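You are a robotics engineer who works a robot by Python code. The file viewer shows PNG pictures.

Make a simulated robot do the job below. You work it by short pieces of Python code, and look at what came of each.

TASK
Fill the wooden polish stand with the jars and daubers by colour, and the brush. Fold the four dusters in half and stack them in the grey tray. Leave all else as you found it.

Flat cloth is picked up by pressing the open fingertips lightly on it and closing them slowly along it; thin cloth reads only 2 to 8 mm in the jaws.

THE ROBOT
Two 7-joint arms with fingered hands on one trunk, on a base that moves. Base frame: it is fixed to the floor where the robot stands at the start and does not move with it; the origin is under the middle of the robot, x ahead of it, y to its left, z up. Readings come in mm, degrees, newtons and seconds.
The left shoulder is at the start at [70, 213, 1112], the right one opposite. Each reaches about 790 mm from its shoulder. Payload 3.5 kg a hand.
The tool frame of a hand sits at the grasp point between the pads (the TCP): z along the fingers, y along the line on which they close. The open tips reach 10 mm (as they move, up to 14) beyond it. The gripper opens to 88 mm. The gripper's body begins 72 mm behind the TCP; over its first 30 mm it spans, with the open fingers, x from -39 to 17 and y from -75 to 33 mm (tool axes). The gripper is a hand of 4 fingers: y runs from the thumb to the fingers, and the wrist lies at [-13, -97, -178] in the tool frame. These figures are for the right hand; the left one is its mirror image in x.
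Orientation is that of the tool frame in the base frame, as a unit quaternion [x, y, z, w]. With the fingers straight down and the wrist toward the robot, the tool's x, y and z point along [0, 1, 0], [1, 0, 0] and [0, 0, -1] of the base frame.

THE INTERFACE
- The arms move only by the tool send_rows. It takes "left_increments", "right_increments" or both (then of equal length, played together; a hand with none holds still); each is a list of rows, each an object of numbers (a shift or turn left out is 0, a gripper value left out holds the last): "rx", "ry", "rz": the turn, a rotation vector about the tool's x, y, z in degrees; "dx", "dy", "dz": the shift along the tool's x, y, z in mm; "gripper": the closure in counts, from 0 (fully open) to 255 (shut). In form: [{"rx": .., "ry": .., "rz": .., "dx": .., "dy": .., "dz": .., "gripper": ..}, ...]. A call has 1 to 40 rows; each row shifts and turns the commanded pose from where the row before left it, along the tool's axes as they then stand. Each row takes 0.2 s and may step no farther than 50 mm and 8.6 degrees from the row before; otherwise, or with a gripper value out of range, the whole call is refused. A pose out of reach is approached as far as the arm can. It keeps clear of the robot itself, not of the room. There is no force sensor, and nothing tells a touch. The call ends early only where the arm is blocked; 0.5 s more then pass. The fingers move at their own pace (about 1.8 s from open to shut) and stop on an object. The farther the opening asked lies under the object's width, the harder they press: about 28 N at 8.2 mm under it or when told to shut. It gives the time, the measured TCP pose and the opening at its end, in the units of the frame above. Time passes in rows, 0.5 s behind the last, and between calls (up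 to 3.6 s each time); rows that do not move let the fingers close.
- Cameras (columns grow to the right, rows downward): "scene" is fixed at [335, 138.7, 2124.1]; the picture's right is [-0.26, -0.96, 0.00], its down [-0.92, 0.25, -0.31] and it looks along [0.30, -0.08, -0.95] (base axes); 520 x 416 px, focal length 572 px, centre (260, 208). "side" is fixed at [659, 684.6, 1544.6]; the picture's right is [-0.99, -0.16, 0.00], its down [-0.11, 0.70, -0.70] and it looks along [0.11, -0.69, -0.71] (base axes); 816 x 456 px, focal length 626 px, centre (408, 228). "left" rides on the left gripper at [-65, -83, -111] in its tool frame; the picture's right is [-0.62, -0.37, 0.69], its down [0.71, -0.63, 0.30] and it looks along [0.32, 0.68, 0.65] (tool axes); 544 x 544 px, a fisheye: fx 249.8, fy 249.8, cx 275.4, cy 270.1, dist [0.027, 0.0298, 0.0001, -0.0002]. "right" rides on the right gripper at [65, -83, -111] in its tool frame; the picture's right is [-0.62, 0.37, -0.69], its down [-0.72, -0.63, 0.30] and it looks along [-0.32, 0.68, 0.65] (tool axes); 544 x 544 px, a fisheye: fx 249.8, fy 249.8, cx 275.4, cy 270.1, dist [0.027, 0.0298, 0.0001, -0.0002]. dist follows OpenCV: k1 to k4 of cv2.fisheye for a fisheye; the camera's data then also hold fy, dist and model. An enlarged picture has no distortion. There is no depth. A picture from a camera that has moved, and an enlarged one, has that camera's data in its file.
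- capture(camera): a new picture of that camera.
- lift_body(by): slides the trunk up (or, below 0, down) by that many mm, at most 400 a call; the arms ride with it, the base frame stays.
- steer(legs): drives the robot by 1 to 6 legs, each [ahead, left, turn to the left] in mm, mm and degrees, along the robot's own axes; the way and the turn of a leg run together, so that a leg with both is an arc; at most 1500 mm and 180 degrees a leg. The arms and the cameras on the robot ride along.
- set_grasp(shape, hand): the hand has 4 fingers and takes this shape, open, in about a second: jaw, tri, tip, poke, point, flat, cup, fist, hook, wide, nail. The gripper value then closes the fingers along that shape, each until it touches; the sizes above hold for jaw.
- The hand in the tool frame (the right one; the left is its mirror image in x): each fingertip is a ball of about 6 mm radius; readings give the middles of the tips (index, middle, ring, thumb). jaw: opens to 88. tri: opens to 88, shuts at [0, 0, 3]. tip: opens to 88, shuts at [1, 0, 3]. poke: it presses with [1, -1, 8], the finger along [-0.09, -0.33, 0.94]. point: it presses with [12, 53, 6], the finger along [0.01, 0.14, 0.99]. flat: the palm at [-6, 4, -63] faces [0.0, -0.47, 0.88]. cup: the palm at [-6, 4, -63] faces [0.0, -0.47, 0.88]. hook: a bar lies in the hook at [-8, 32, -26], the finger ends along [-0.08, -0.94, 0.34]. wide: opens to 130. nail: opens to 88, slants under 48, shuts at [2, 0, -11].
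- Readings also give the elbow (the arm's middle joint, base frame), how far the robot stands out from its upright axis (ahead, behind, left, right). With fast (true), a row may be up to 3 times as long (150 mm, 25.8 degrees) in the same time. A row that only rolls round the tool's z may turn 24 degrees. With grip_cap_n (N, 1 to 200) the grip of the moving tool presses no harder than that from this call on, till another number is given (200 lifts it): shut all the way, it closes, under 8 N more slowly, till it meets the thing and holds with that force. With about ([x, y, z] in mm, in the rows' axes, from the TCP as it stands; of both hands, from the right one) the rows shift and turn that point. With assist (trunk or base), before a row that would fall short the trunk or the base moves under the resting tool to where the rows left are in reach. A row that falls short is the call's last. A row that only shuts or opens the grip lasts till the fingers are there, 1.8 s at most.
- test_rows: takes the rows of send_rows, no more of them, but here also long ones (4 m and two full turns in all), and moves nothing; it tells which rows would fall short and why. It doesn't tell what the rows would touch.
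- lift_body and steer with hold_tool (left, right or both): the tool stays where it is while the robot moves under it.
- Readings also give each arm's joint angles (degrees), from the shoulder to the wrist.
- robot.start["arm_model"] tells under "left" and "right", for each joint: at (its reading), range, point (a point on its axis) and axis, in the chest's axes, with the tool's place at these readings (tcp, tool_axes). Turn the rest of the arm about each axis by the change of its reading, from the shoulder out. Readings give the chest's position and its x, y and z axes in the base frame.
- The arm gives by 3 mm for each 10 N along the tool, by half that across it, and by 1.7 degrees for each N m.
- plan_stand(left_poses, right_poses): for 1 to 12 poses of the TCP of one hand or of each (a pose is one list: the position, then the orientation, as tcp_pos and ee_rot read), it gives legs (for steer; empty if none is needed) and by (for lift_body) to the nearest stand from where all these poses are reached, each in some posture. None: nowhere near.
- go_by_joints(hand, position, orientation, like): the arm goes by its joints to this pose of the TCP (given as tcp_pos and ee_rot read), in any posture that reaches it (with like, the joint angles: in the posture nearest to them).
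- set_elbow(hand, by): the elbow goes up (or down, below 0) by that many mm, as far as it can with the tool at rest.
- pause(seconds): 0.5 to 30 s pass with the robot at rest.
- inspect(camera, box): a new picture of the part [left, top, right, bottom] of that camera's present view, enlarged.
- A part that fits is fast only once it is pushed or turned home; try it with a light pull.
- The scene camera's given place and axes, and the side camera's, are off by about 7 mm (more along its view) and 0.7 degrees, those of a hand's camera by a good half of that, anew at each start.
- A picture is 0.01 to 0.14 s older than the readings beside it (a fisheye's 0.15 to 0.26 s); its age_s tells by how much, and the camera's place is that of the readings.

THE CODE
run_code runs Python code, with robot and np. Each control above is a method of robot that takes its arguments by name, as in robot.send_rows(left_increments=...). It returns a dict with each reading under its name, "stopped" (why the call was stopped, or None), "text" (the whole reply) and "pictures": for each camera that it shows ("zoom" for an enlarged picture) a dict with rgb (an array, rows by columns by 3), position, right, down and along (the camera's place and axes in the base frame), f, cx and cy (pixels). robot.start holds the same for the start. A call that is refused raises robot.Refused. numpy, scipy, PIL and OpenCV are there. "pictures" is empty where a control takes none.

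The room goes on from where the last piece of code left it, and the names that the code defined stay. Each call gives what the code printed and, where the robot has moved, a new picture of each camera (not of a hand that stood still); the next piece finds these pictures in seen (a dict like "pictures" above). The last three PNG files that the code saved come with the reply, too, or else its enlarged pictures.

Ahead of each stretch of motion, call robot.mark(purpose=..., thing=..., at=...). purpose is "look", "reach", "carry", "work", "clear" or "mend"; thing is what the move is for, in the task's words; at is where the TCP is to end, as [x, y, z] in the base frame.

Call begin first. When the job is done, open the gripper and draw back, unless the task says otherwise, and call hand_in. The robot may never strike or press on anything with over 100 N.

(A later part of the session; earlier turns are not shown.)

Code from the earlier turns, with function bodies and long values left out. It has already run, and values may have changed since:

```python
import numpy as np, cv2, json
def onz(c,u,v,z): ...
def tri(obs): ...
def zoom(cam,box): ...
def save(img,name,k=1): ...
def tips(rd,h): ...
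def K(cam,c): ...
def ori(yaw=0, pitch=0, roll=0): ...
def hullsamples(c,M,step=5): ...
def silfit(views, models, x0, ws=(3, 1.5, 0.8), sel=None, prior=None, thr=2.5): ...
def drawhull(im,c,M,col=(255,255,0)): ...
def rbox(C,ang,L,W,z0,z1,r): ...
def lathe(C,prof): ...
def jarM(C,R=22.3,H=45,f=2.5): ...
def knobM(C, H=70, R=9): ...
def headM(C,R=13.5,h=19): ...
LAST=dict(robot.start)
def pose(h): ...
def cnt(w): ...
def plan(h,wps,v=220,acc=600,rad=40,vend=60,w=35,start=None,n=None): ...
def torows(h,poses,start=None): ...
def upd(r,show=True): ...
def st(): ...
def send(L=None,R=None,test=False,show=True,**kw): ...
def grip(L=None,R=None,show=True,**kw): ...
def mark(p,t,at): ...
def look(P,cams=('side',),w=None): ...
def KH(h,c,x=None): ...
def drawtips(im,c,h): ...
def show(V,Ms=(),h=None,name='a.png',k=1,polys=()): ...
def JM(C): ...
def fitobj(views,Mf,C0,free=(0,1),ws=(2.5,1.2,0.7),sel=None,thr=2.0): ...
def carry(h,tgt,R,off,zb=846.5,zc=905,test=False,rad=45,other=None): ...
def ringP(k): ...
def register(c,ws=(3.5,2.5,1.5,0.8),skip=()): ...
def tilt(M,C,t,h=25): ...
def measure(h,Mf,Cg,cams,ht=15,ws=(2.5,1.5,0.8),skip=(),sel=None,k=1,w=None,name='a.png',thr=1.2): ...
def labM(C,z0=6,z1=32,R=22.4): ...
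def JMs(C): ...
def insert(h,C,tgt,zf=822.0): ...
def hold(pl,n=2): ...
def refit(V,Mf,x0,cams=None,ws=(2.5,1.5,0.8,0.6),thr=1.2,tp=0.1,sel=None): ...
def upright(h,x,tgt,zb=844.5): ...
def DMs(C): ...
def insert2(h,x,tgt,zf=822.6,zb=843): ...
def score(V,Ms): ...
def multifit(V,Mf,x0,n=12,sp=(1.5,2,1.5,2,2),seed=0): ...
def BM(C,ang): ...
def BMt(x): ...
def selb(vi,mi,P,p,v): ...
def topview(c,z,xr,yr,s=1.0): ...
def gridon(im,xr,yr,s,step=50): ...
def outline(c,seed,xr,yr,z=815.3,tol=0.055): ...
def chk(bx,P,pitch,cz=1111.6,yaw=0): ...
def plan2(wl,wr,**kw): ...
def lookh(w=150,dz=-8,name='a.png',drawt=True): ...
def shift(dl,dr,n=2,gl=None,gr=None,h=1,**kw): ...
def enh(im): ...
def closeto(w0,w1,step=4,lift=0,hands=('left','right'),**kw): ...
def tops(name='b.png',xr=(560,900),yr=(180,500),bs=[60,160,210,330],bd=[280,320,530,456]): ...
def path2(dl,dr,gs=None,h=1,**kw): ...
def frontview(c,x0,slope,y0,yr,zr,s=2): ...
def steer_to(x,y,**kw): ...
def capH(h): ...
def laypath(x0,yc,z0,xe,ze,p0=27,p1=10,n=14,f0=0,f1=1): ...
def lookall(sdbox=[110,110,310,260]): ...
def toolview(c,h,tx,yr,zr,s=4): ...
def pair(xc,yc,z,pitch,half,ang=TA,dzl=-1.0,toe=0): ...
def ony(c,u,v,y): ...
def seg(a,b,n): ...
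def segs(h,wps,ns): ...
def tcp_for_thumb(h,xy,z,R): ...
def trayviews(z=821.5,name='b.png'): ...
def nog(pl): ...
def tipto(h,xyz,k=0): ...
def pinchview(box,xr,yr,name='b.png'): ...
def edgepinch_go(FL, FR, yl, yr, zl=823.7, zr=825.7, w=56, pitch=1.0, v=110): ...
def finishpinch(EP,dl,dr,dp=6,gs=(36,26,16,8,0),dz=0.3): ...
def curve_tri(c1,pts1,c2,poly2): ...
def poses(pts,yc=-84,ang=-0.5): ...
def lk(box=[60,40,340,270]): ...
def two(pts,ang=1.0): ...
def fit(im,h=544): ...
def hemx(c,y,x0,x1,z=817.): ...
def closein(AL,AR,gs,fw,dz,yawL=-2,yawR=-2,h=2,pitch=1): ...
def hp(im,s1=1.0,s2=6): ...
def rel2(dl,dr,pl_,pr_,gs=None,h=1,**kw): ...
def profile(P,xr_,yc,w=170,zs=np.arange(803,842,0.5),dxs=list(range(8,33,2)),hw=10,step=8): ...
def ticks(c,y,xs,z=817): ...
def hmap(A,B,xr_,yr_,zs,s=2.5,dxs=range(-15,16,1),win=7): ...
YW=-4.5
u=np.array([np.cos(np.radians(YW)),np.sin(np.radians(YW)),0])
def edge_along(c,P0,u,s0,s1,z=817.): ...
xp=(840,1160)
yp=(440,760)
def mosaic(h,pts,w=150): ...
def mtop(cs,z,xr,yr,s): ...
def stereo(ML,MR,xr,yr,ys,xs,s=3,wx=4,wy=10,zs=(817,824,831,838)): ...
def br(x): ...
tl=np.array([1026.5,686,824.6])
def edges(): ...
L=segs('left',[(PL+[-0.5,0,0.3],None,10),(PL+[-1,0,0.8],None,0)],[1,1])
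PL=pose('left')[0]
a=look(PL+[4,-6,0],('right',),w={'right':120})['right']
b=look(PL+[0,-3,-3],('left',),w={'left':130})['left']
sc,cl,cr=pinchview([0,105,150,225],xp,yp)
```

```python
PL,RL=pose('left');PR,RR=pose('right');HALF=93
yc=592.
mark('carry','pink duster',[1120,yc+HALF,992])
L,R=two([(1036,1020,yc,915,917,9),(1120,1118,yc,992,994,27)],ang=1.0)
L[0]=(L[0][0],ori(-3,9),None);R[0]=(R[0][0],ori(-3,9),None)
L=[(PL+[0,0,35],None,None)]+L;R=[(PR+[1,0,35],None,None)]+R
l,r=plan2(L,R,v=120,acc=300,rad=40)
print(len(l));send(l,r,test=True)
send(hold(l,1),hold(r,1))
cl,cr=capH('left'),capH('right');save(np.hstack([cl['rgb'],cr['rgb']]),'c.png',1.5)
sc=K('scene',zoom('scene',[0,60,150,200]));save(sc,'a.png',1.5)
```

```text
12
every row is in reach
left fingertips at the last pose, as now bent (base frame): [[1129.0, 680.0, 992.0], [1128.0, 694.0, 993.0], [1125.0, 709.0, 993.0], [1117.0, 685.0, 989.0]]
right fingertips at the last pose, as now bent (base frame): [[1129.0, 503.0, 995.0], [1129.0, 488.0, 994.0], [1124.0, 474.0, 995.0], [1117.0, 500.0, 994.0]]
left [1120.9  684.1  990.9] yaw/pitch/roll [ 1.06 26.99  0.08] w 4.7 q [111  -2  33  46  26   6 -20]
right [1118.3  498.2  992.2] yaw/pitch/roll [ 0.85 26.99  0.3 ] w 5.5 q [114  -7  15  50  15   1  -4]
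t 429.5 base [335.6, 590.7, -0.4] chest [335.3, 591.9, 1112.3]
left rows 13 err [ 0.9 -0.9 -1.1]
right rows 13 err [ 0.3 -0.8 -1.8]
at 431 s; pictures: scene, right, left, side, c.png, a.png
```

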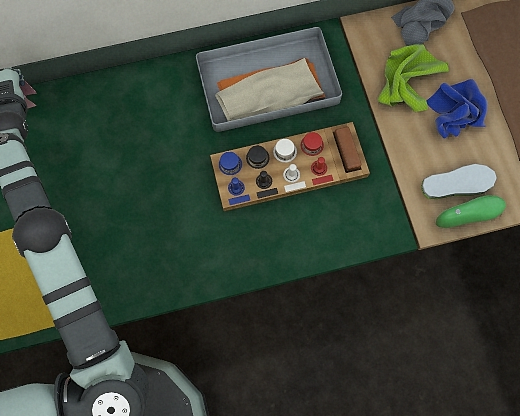

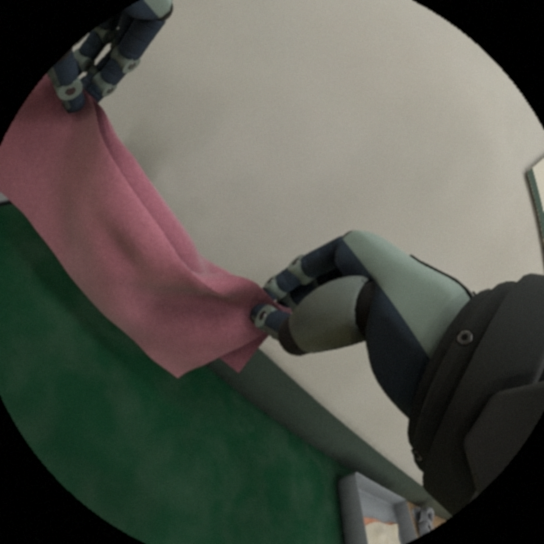

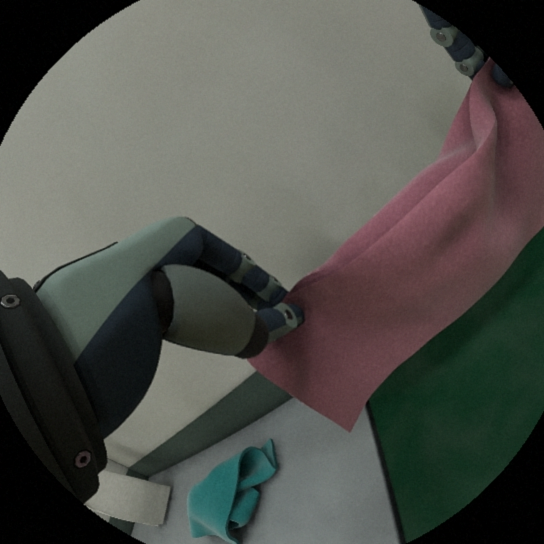

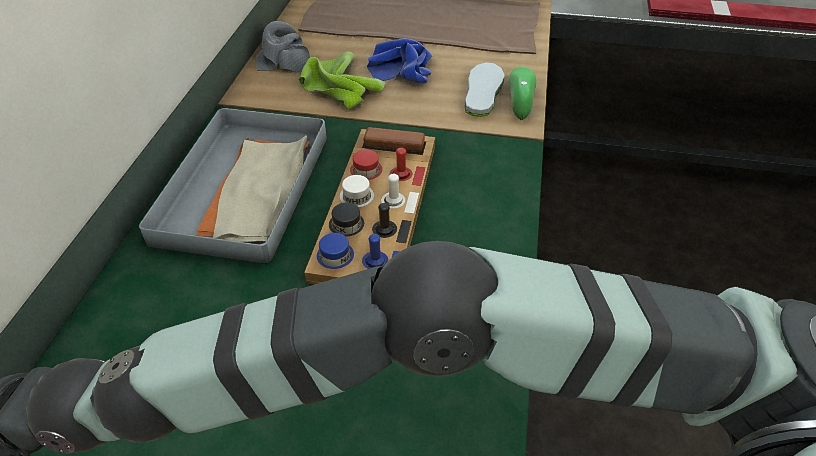

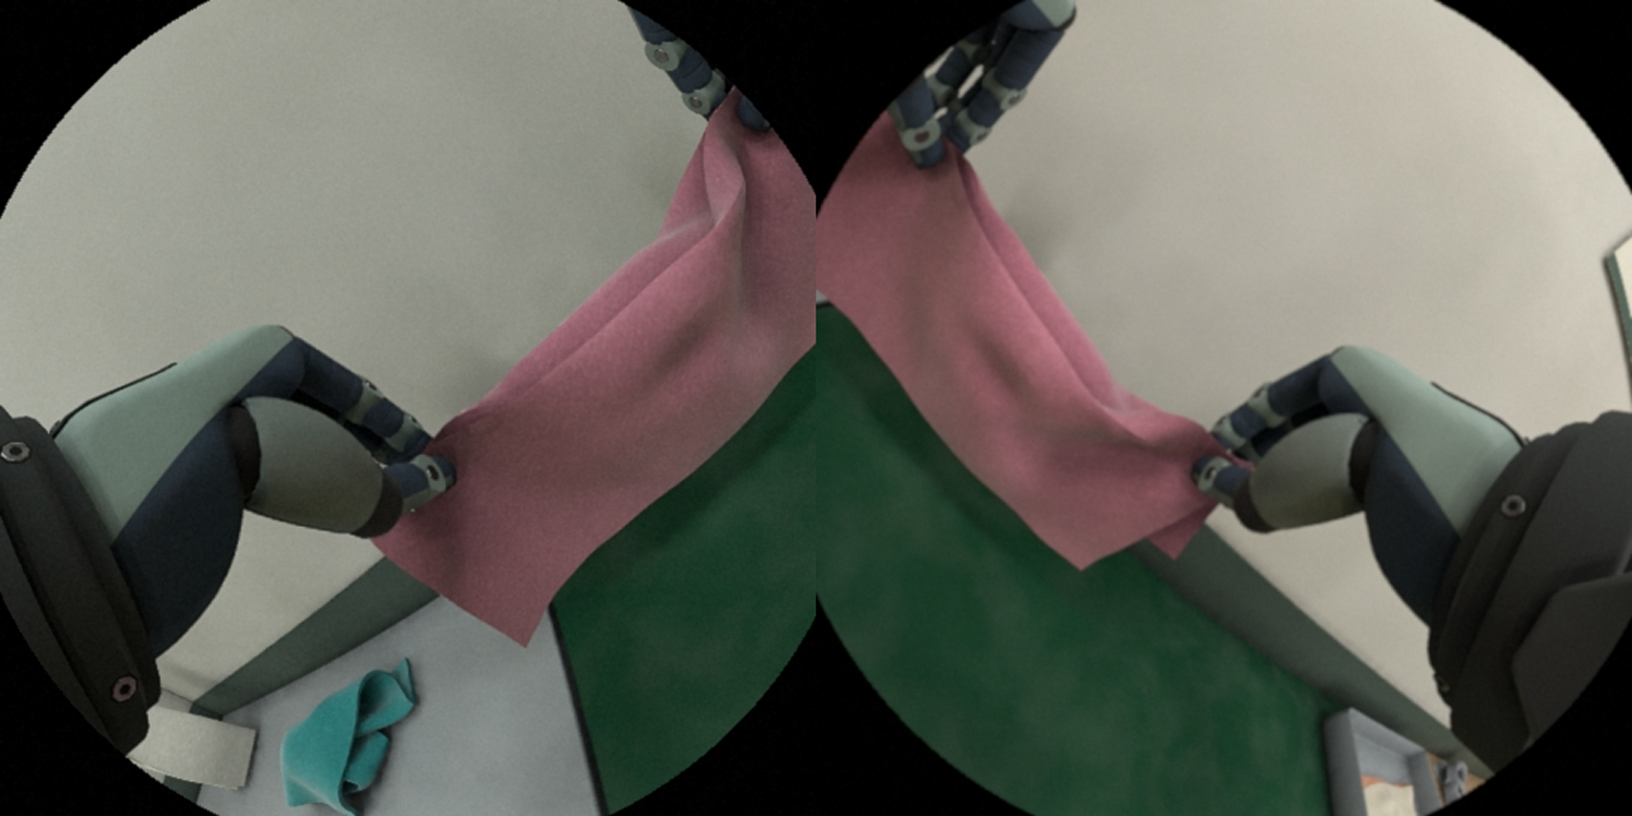

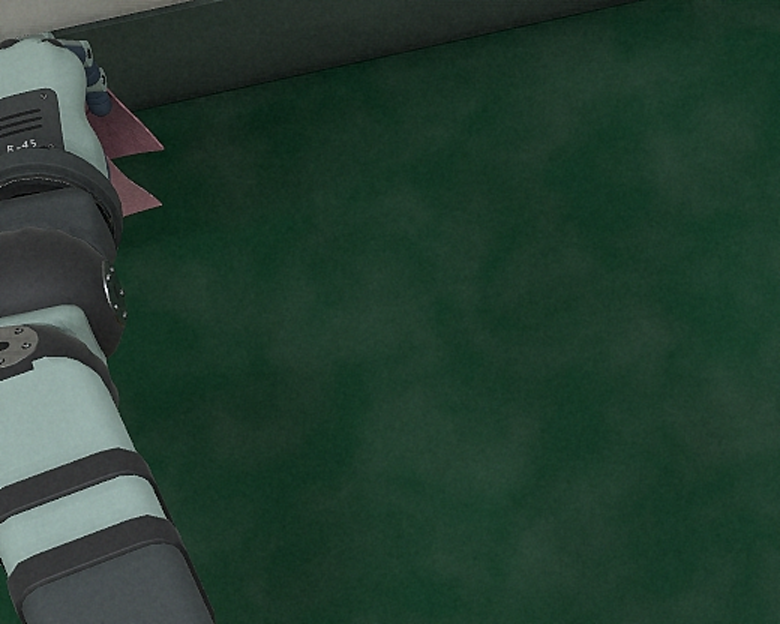

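```python
mark('carry','pink duster',[1147,-87+HALF,992])
steer_to(362,-88)
sd,sc,cl,cr=lk()
```

```text
left [1148.3    5.2  991.7] yaw/pitch/roll [ 1.38 26.99  0.17] w 4.4 q [111  -2  34  47  26   6 -20]
right [1146.6 -180.9  992.3] yaw/pitch/roll [ 1.02 26.99  0.25] w 5.5 q [115  -7  15  50  15   1  -4]
t 434.9 base [358.1, -93.2, -0.0] chest [363.7, -90.0, 1112.2]
at 435 s; pictures: scene, right, left, side, a.png, b.png, c.png
```

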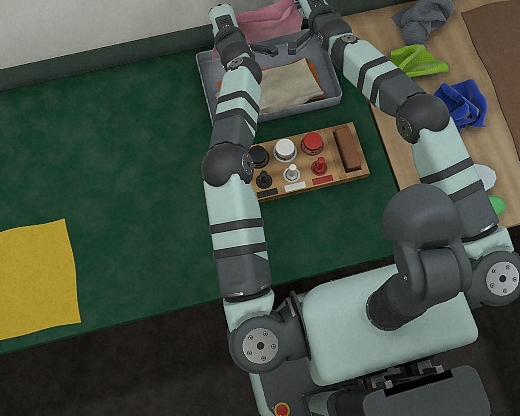

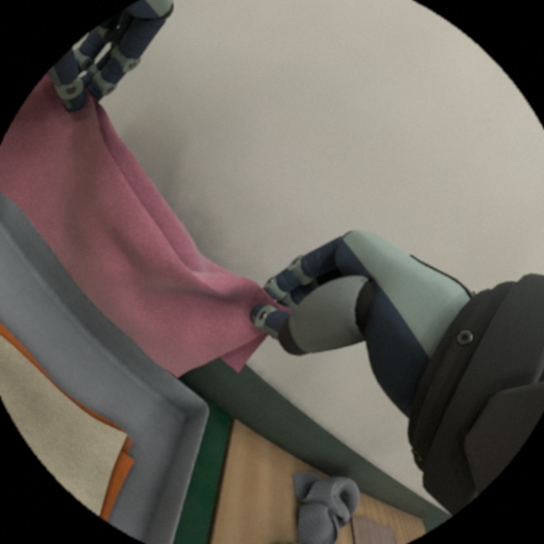

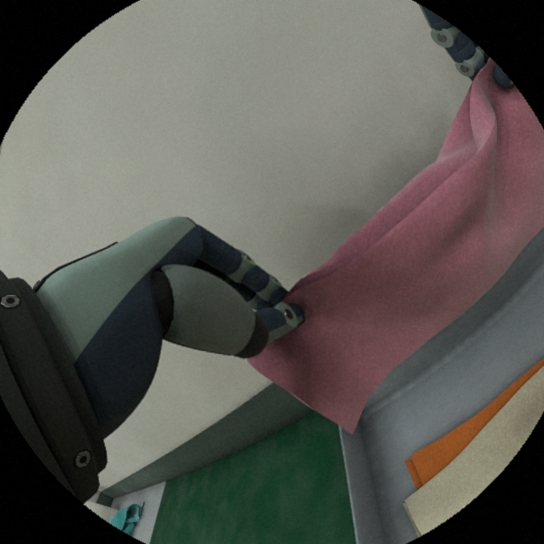

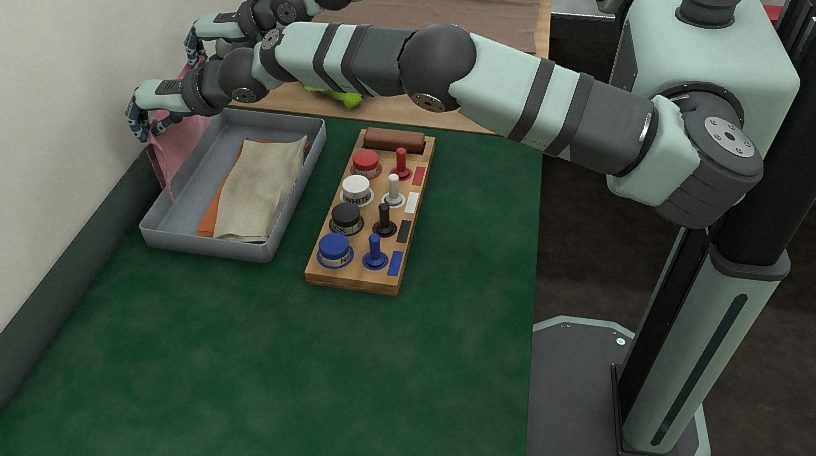

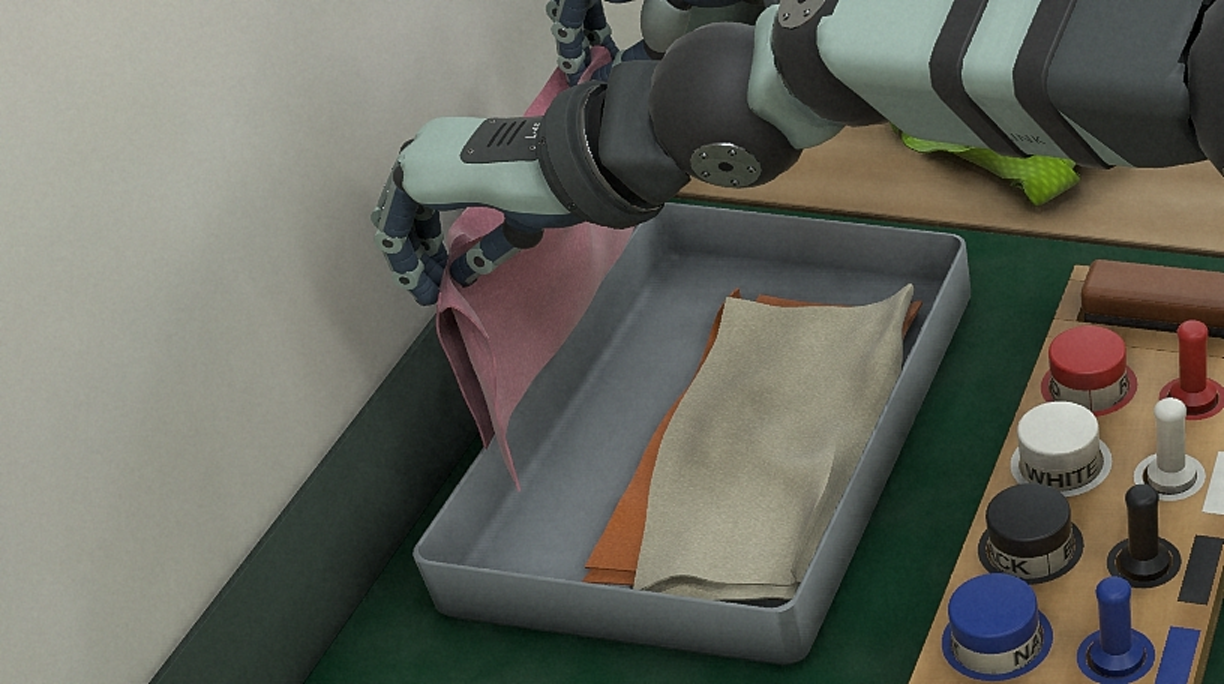

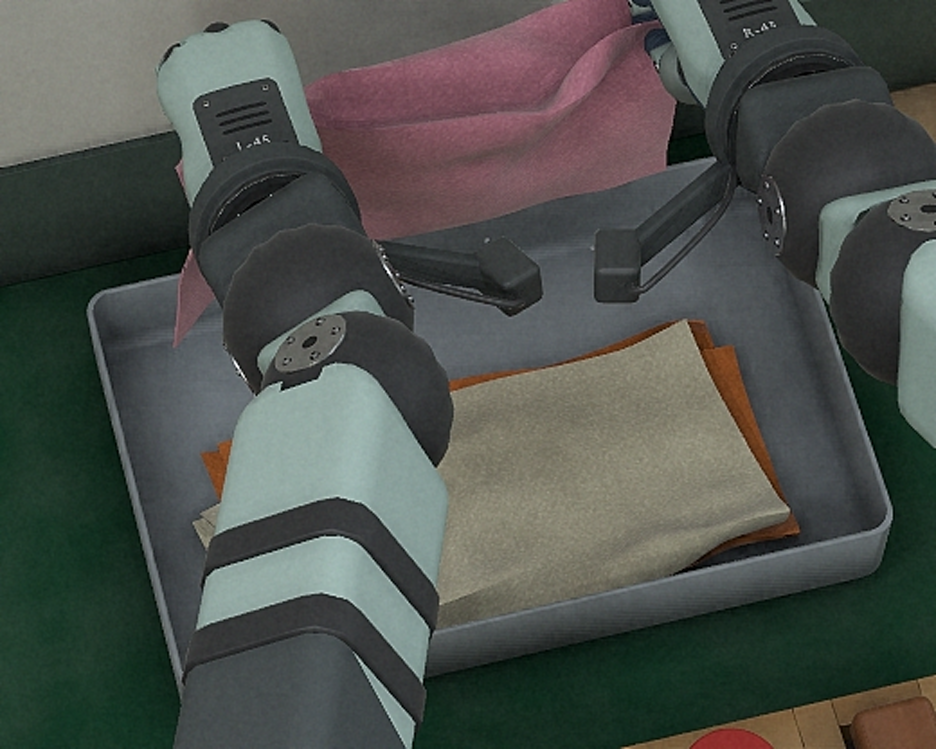

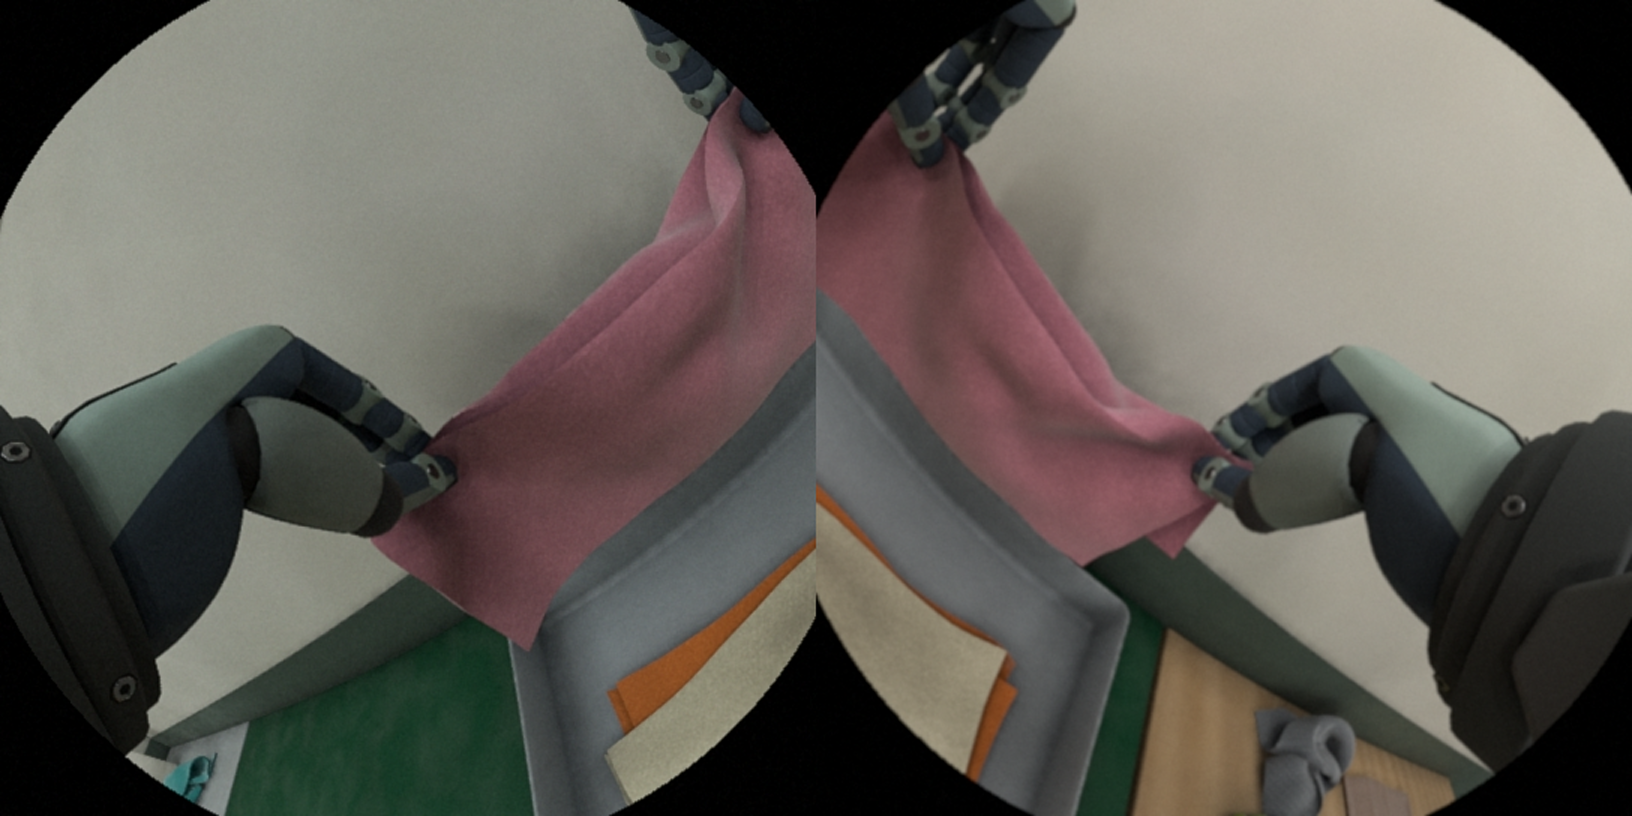

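```python
print('LN',tri([(sd,519/1.5,490/1.5),(sc,175/1.8,346/1.8),(cl,527/1.5,651/1.5)]))
print('RN',tri([(sc,665/1.8,170/1.8),(cr,(1083-816)/1.5,567/1.5)]))
for y in (20,30,40,50): print('LF',y,ony(sd,485/1.5,449/1.5,y))
for y in (-215,-205,-195): print('RF',y,ony(cr,(1175-816)/1.5,558/1.5,y))
a=K('side',zoom('side',[120,110,200,210]));save(br(a),'a.png',1.3)
```

```text
LN (array([1123.11,   49.66,  886.81]), [0.9, 1.3, 2.2])
RN (array([1137.92, -184.17,  908.64]), [1.6, 1.6])
LF 20 [1156.85   20.    884.64]
LF 30 [1149.37   30.    894.56]
LF 40 [1141.9    40.    904.48]
LF 50 [1134.42   50.    914.4 ]
RF -215 [1150.99 -215.    941.51]
RF -205 [1136.8  -205.    953.46]
RF -195 [1122.6 -195.   965.4]
at 435 s; pictures: a.png
```

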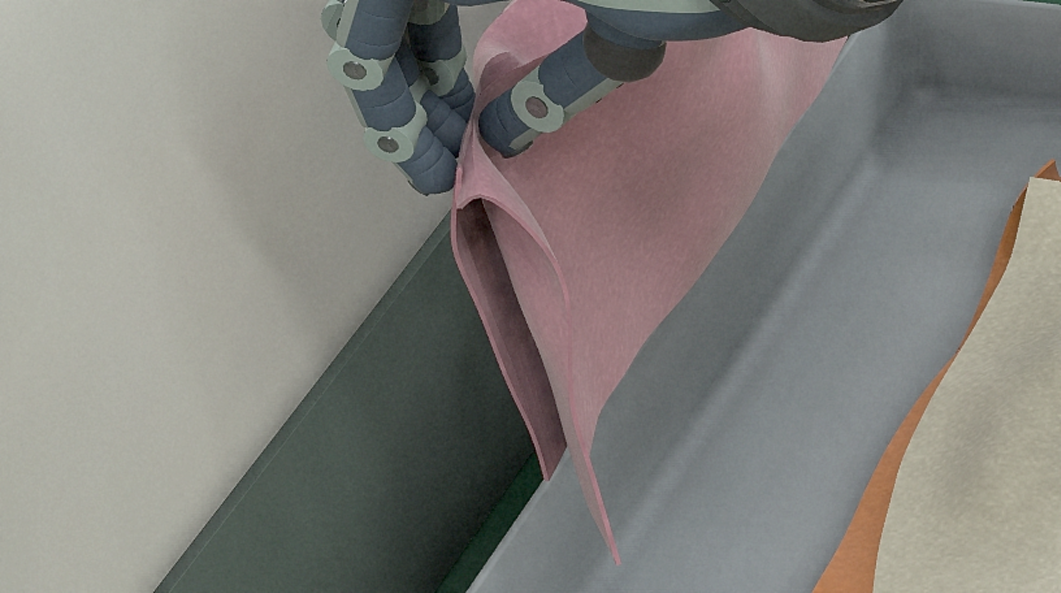

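```python
s0=K('scene',zoom('scene',[0,60,150,200]));s0=dict(s0);s0['position']=np.array(s0['position'])+[28.3,-679.1,0]
print('RN',tri([(s0,162/1.5,205/1.5),(cr,(1083-816)/1.5,567/1.5),(sc,665/1.8,170/1.8)]))
print('RF',tri([(s0,164/1.5,149/1.5),(cr,(1175-816)/1.5,558/1.5)]))
a=look(np.array([1150,-195,945.]),('right',),w={'right':170})['right'];save(br(a),'a.png',1.5)
```

```text
RN (array([1152.6 , -191.77,  887.5 ]), [1.7, 2.3, 2.9])
RF (array([1148.61, -213.92,  942.68]), [0.7, 0.7])
at 435 s; pictures: a.png
```

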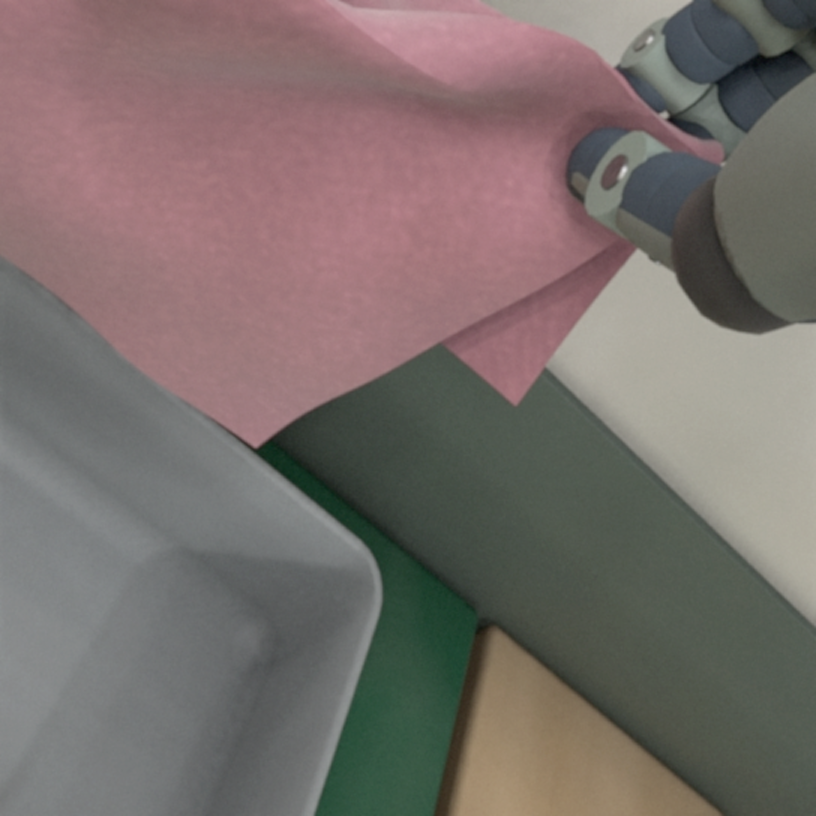

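```python
yc=-87;HALF=94
mark('carry','pink duster',[1032,yc+HALF,864])
L,R=two([(1140,1133,yc,945,946,26),(1118,1114,yc,921,923,24),(1075,1073,yc,887,890,17),(1034,1034,yc,864,867,10)],ang=1.0)
l,r=plan2(L,R,v=85,acc=300,rad=25)
print(len(l));send(l,r,test=True)
send(hold(l,1),hold(r,1))
sd,sc,cl,cr=lk()
```

```text
13
every row is in reach
left fingertips at the last pose, as now bent (base frame): [[1042.0, 7.0, 862.0], [1041.0, 17.0, 863.0], [1037.0, 31.0, 864.0], [1030.0, 6.0, 862.0]]
right fingertips at the last pose, as now bent (base frame): [[1046.0, -176.0, 865.0], [1044.0, -190.0, 865.0], [1039.0, -203.0, 868.0], [1034.0, -179.0, 868.0]]
left [1033.4    7.4  864.3] yaw/pitch/roll [ 0.9  10.06 -0.08] w 4.4 q [113   5  34  76  31  12 -12]
right [1034.7 -180.6  867.1] yaw/pitch/roll [1.21 9.98 0.14] w 5.5 q [118  -5  17  77  17   7   0]
t 438.6 base [358.1, -93.2, -0.0] chest [363.2, -89.5, 1112.2]
left rows 14 err [-0.6  0.4  0.3]
right rows 14 err [0.7 0.4 0.1]
at 439 s; pictures: scene, right, left, side, a.png, b.png, c.png
```

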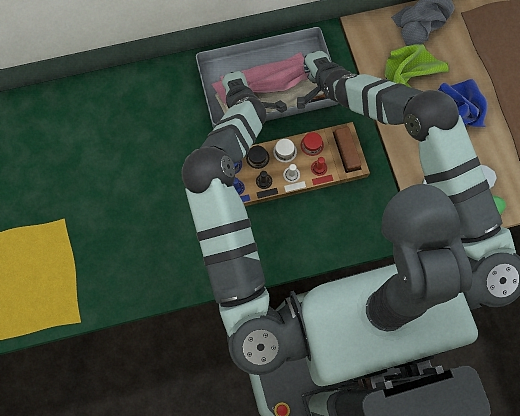

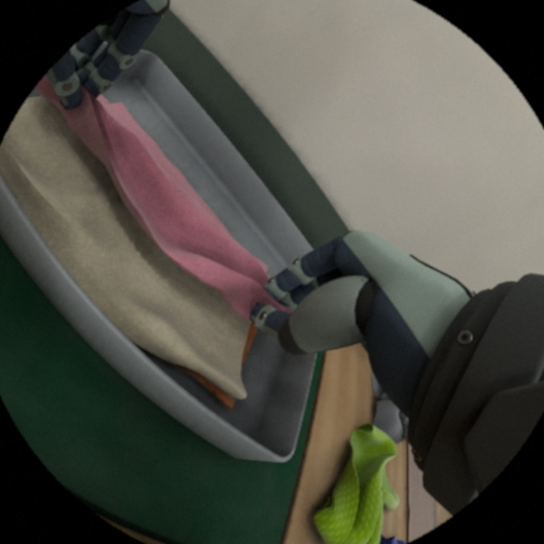

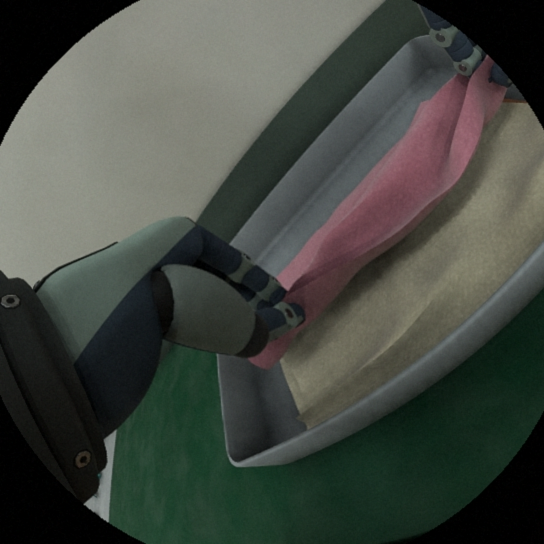

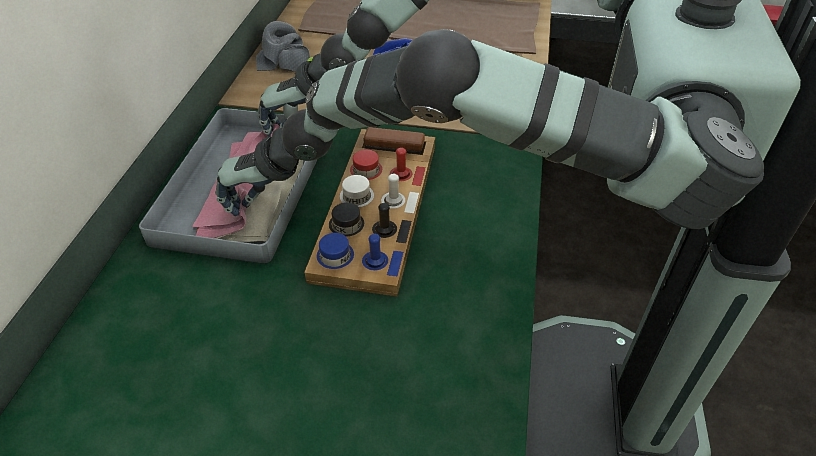

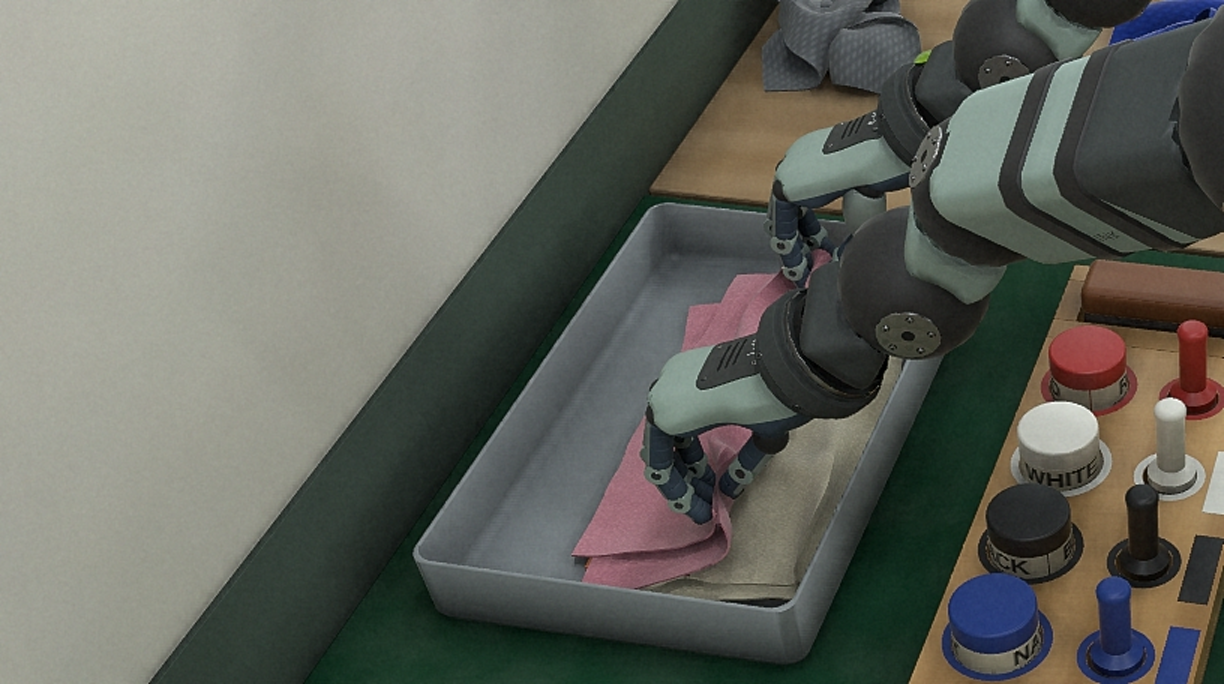

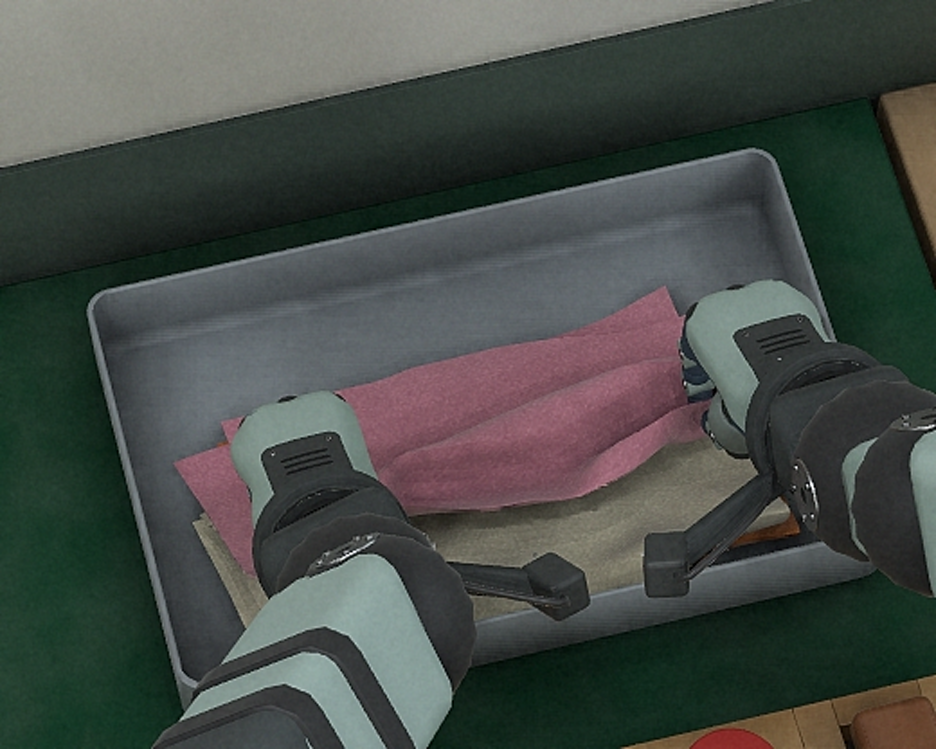

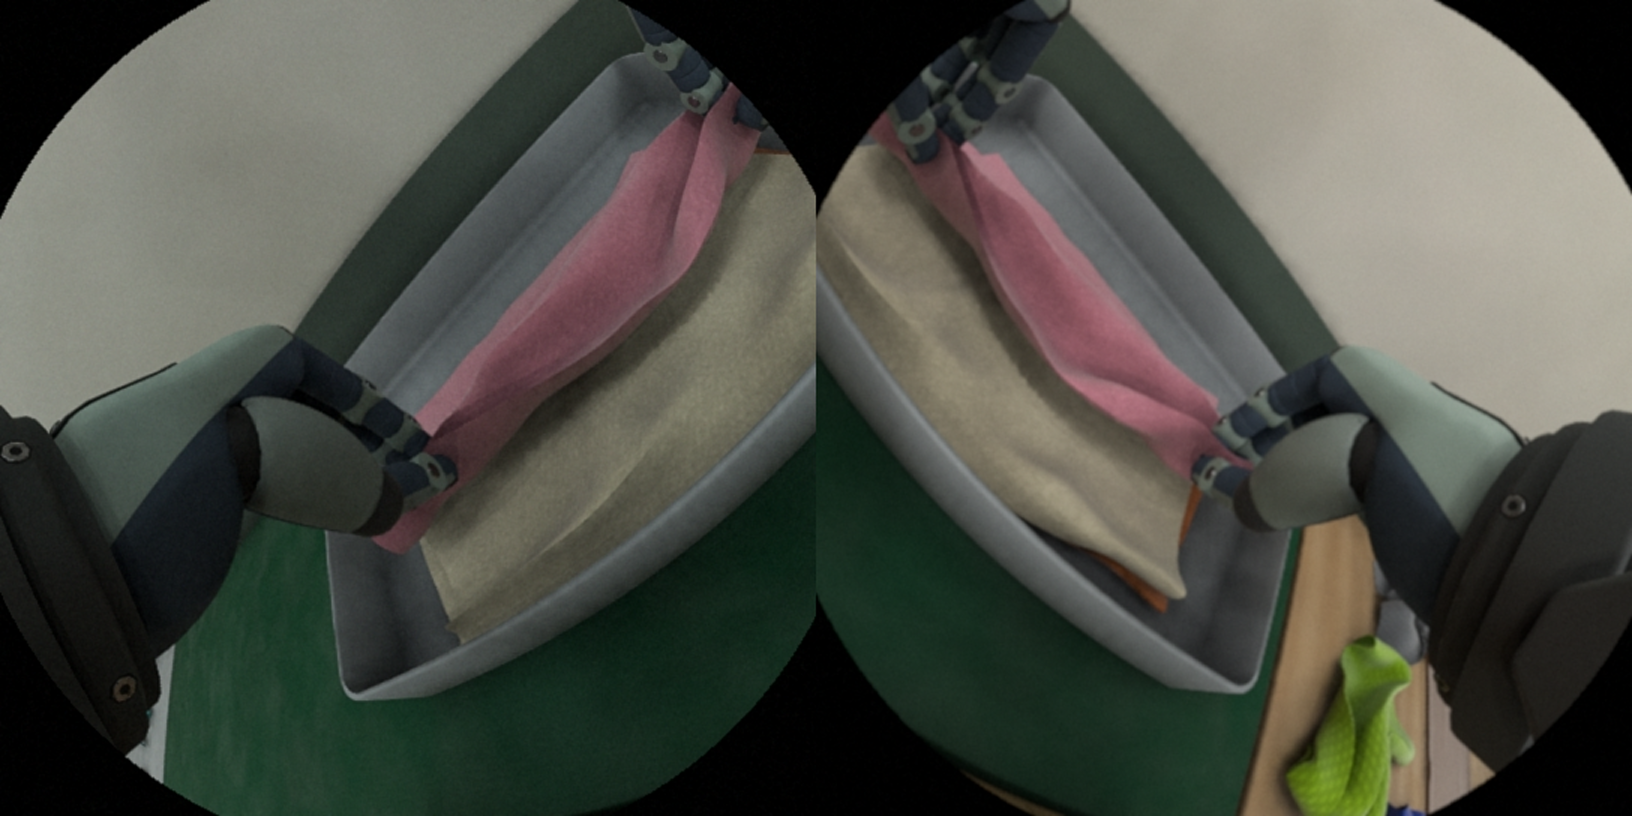

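```python
sd=K('side',zoom('side',[170,110,310,260]));sc=K('scene',zoom('scene',[200,35,335,125]))
xr=(950,1200);yr=(-270,110)
T=[gridon(topview(c,826,xr,yr,2),xr,yr,2,25) for c in [sd,sc]]
save(np.hstack(T),'a.png',1)
save(br(sd),'b.png',1.4)
s1=K('side',zoom('side',[60,40,340,270]))
for n,p in dict(LT=(572,555),LB=(584,582),RB=(690,306),RT=(737,275)).items(): print(n,[np.round(onz(s1,p[0]/1.5,p[1]/1.5,z),0) for z in (824,830,840)])
s2=K('scene',zoom('scene',[180,0,350,135]))
print(tri([(s1,572/1.5,555/1.5),(s2,222/1.8,421/1.8)]),tri([(s1,584/1.5,582/1.5),(s2,175/1.8,463/1.8)]),tri([(s1,690/1.5,306/1.5),(s2,665/1.8,286/1.8)]))
```

```text
LT [array([1118.,   33.,  824.]), array([1114.,   39.,  830.]), array([1108.,   48.,  840.])]
LB [array([1104.,   52.,  824.]), array([1100.,   57.,  830.]), array([1094.,   66.,  840.])]
RB [array([1133., -189.,  824.]), array([1129., -182.,  830.]), array([1122., -170.,  840.])]
RT [array([1115., -225.,  824.]), array([1111., -217.,  830.]), array([1105., -205.,  840.])]
(array([1118.36,   33.76,  825.05]), [0.6, 0.6]) (array([1097.34,   60.93,  834.79]), [0.2, 0.2]) (array([1132.05, -186.65,  826.03]), [0.3, 0.3])
at 439 s; pictures: a.png, b.png
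```

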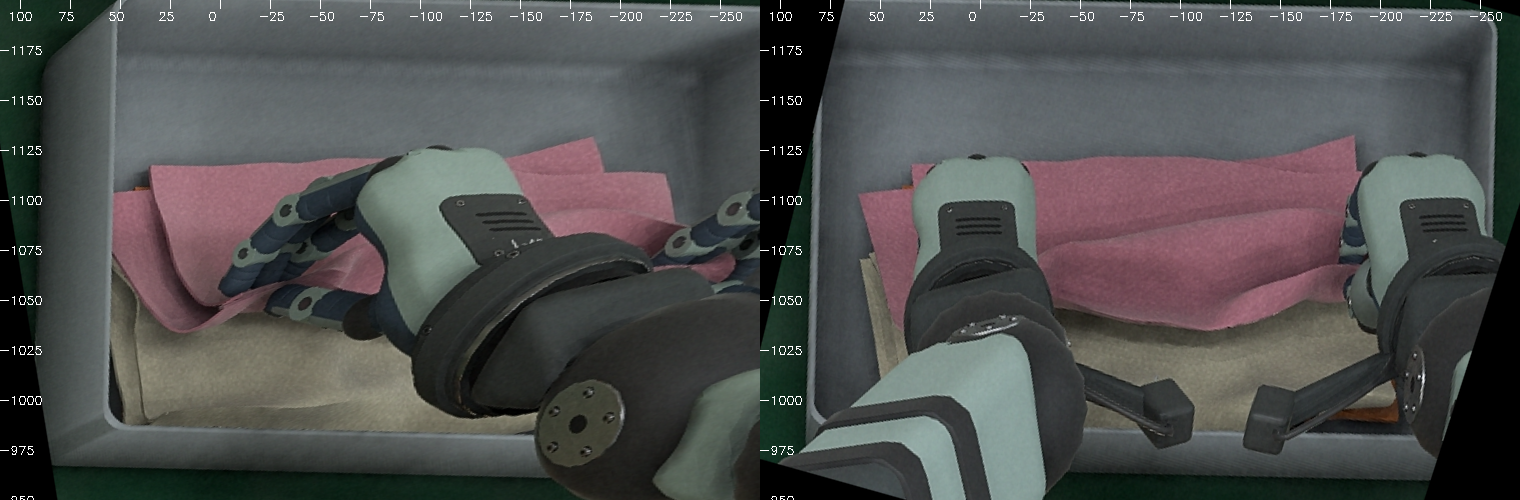

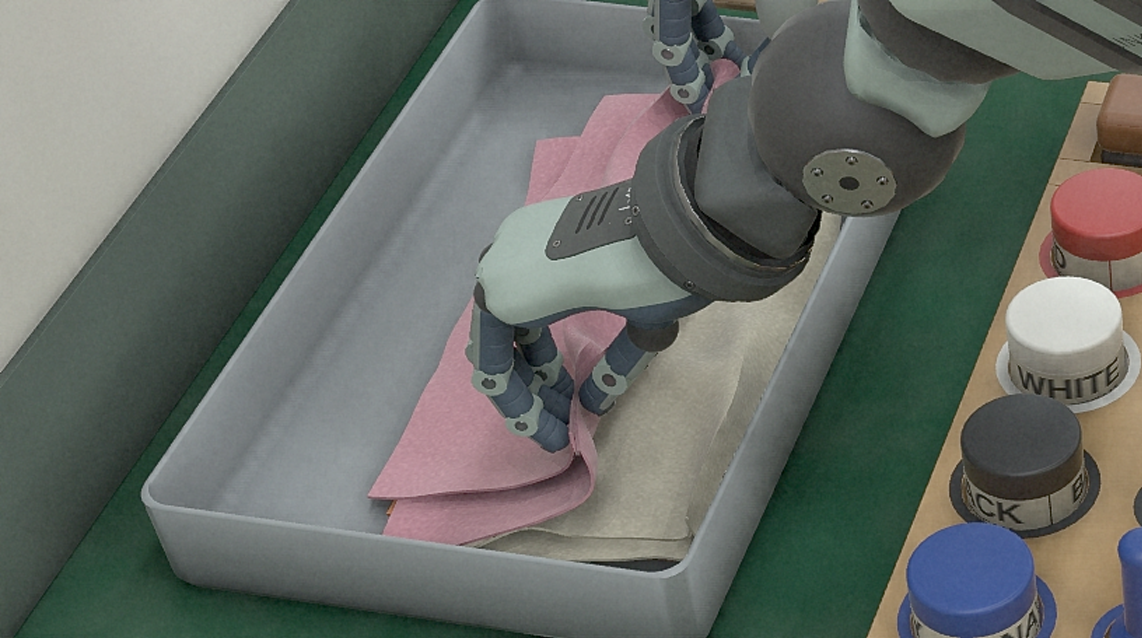

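```python
mark('carry','pink duster',[1024,7,855])
L,R=two([(1024,1014,yc,855,859,7)],ang=3.0)
l,r=plan2(L,R,v=50,acc=200,rad=10)
send(hold(l,1),hold(r,1))
mark('clear','pink duster',[1036,7,912])
d=[(3,0,2),(6,0,12),(10,0,35),(14,0,56)]
path2(d,d,[12,26,30,30],h=2)
sd=K('side',zoom('side',[170,110,310,260]));sc=K('scene',zoom('scene',[200,35,335,125]));cl,cr=capH('left'),capH('right')
T=[gridon(topview(c,829,xr,yr,2),xr,yr,2,25) for c in [cl,cr,sd,sc]]
save(np.vstack([np.hstack(T[:2]),np.hstack(T[2:])]),'a.png',1)
save(br(sd),'b.png',1.4);save(np.hstack([cl['rgb'],cr['rgb']]),'c.png',1.5)
```

```text
left [1024.4    7.1  854.6] yaw/pitch/roll [3.07 6.97 0.14] w 4.4 q [112   4  35  75  34  10 -10]
right [1014.6 -180.9  858.4] yaw/pitch/roll [ 2.69  7.22 -0.09] w 5.5 q [119  -5  18  81  16   6   0]
t 439.8 base [358.1, -93.2, -0.0] chest [363.2, -89.7, 1112.2]
left rows 5 err [ 0.4  0.1 -0.4]
right rows 5 err [ 0.6  0.1 -0.6]
left [1037.6    7.   911. ] yaw/pitch/roll [3.07 6.97 0.14] w 30.4 q [118   4  36  73  36   2 -12]
right [1027.9 -181.   915.1] yaw/pitch/roll [ 2.68  7.05 -0.08] w 30.4 q [125  -4  18  79  17  -1  -1]
t 441.5 base [358.1, -93.2, -0.0] chest [363.0, -89.5, 1112.3]
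left rows 6 err [-0.8 -0.1  0.4]
right rows 6 err [-0.7 -0.1  0.7]
at 442 s; pictures: scene, right, left, side, a.png, b.png, c.png
```

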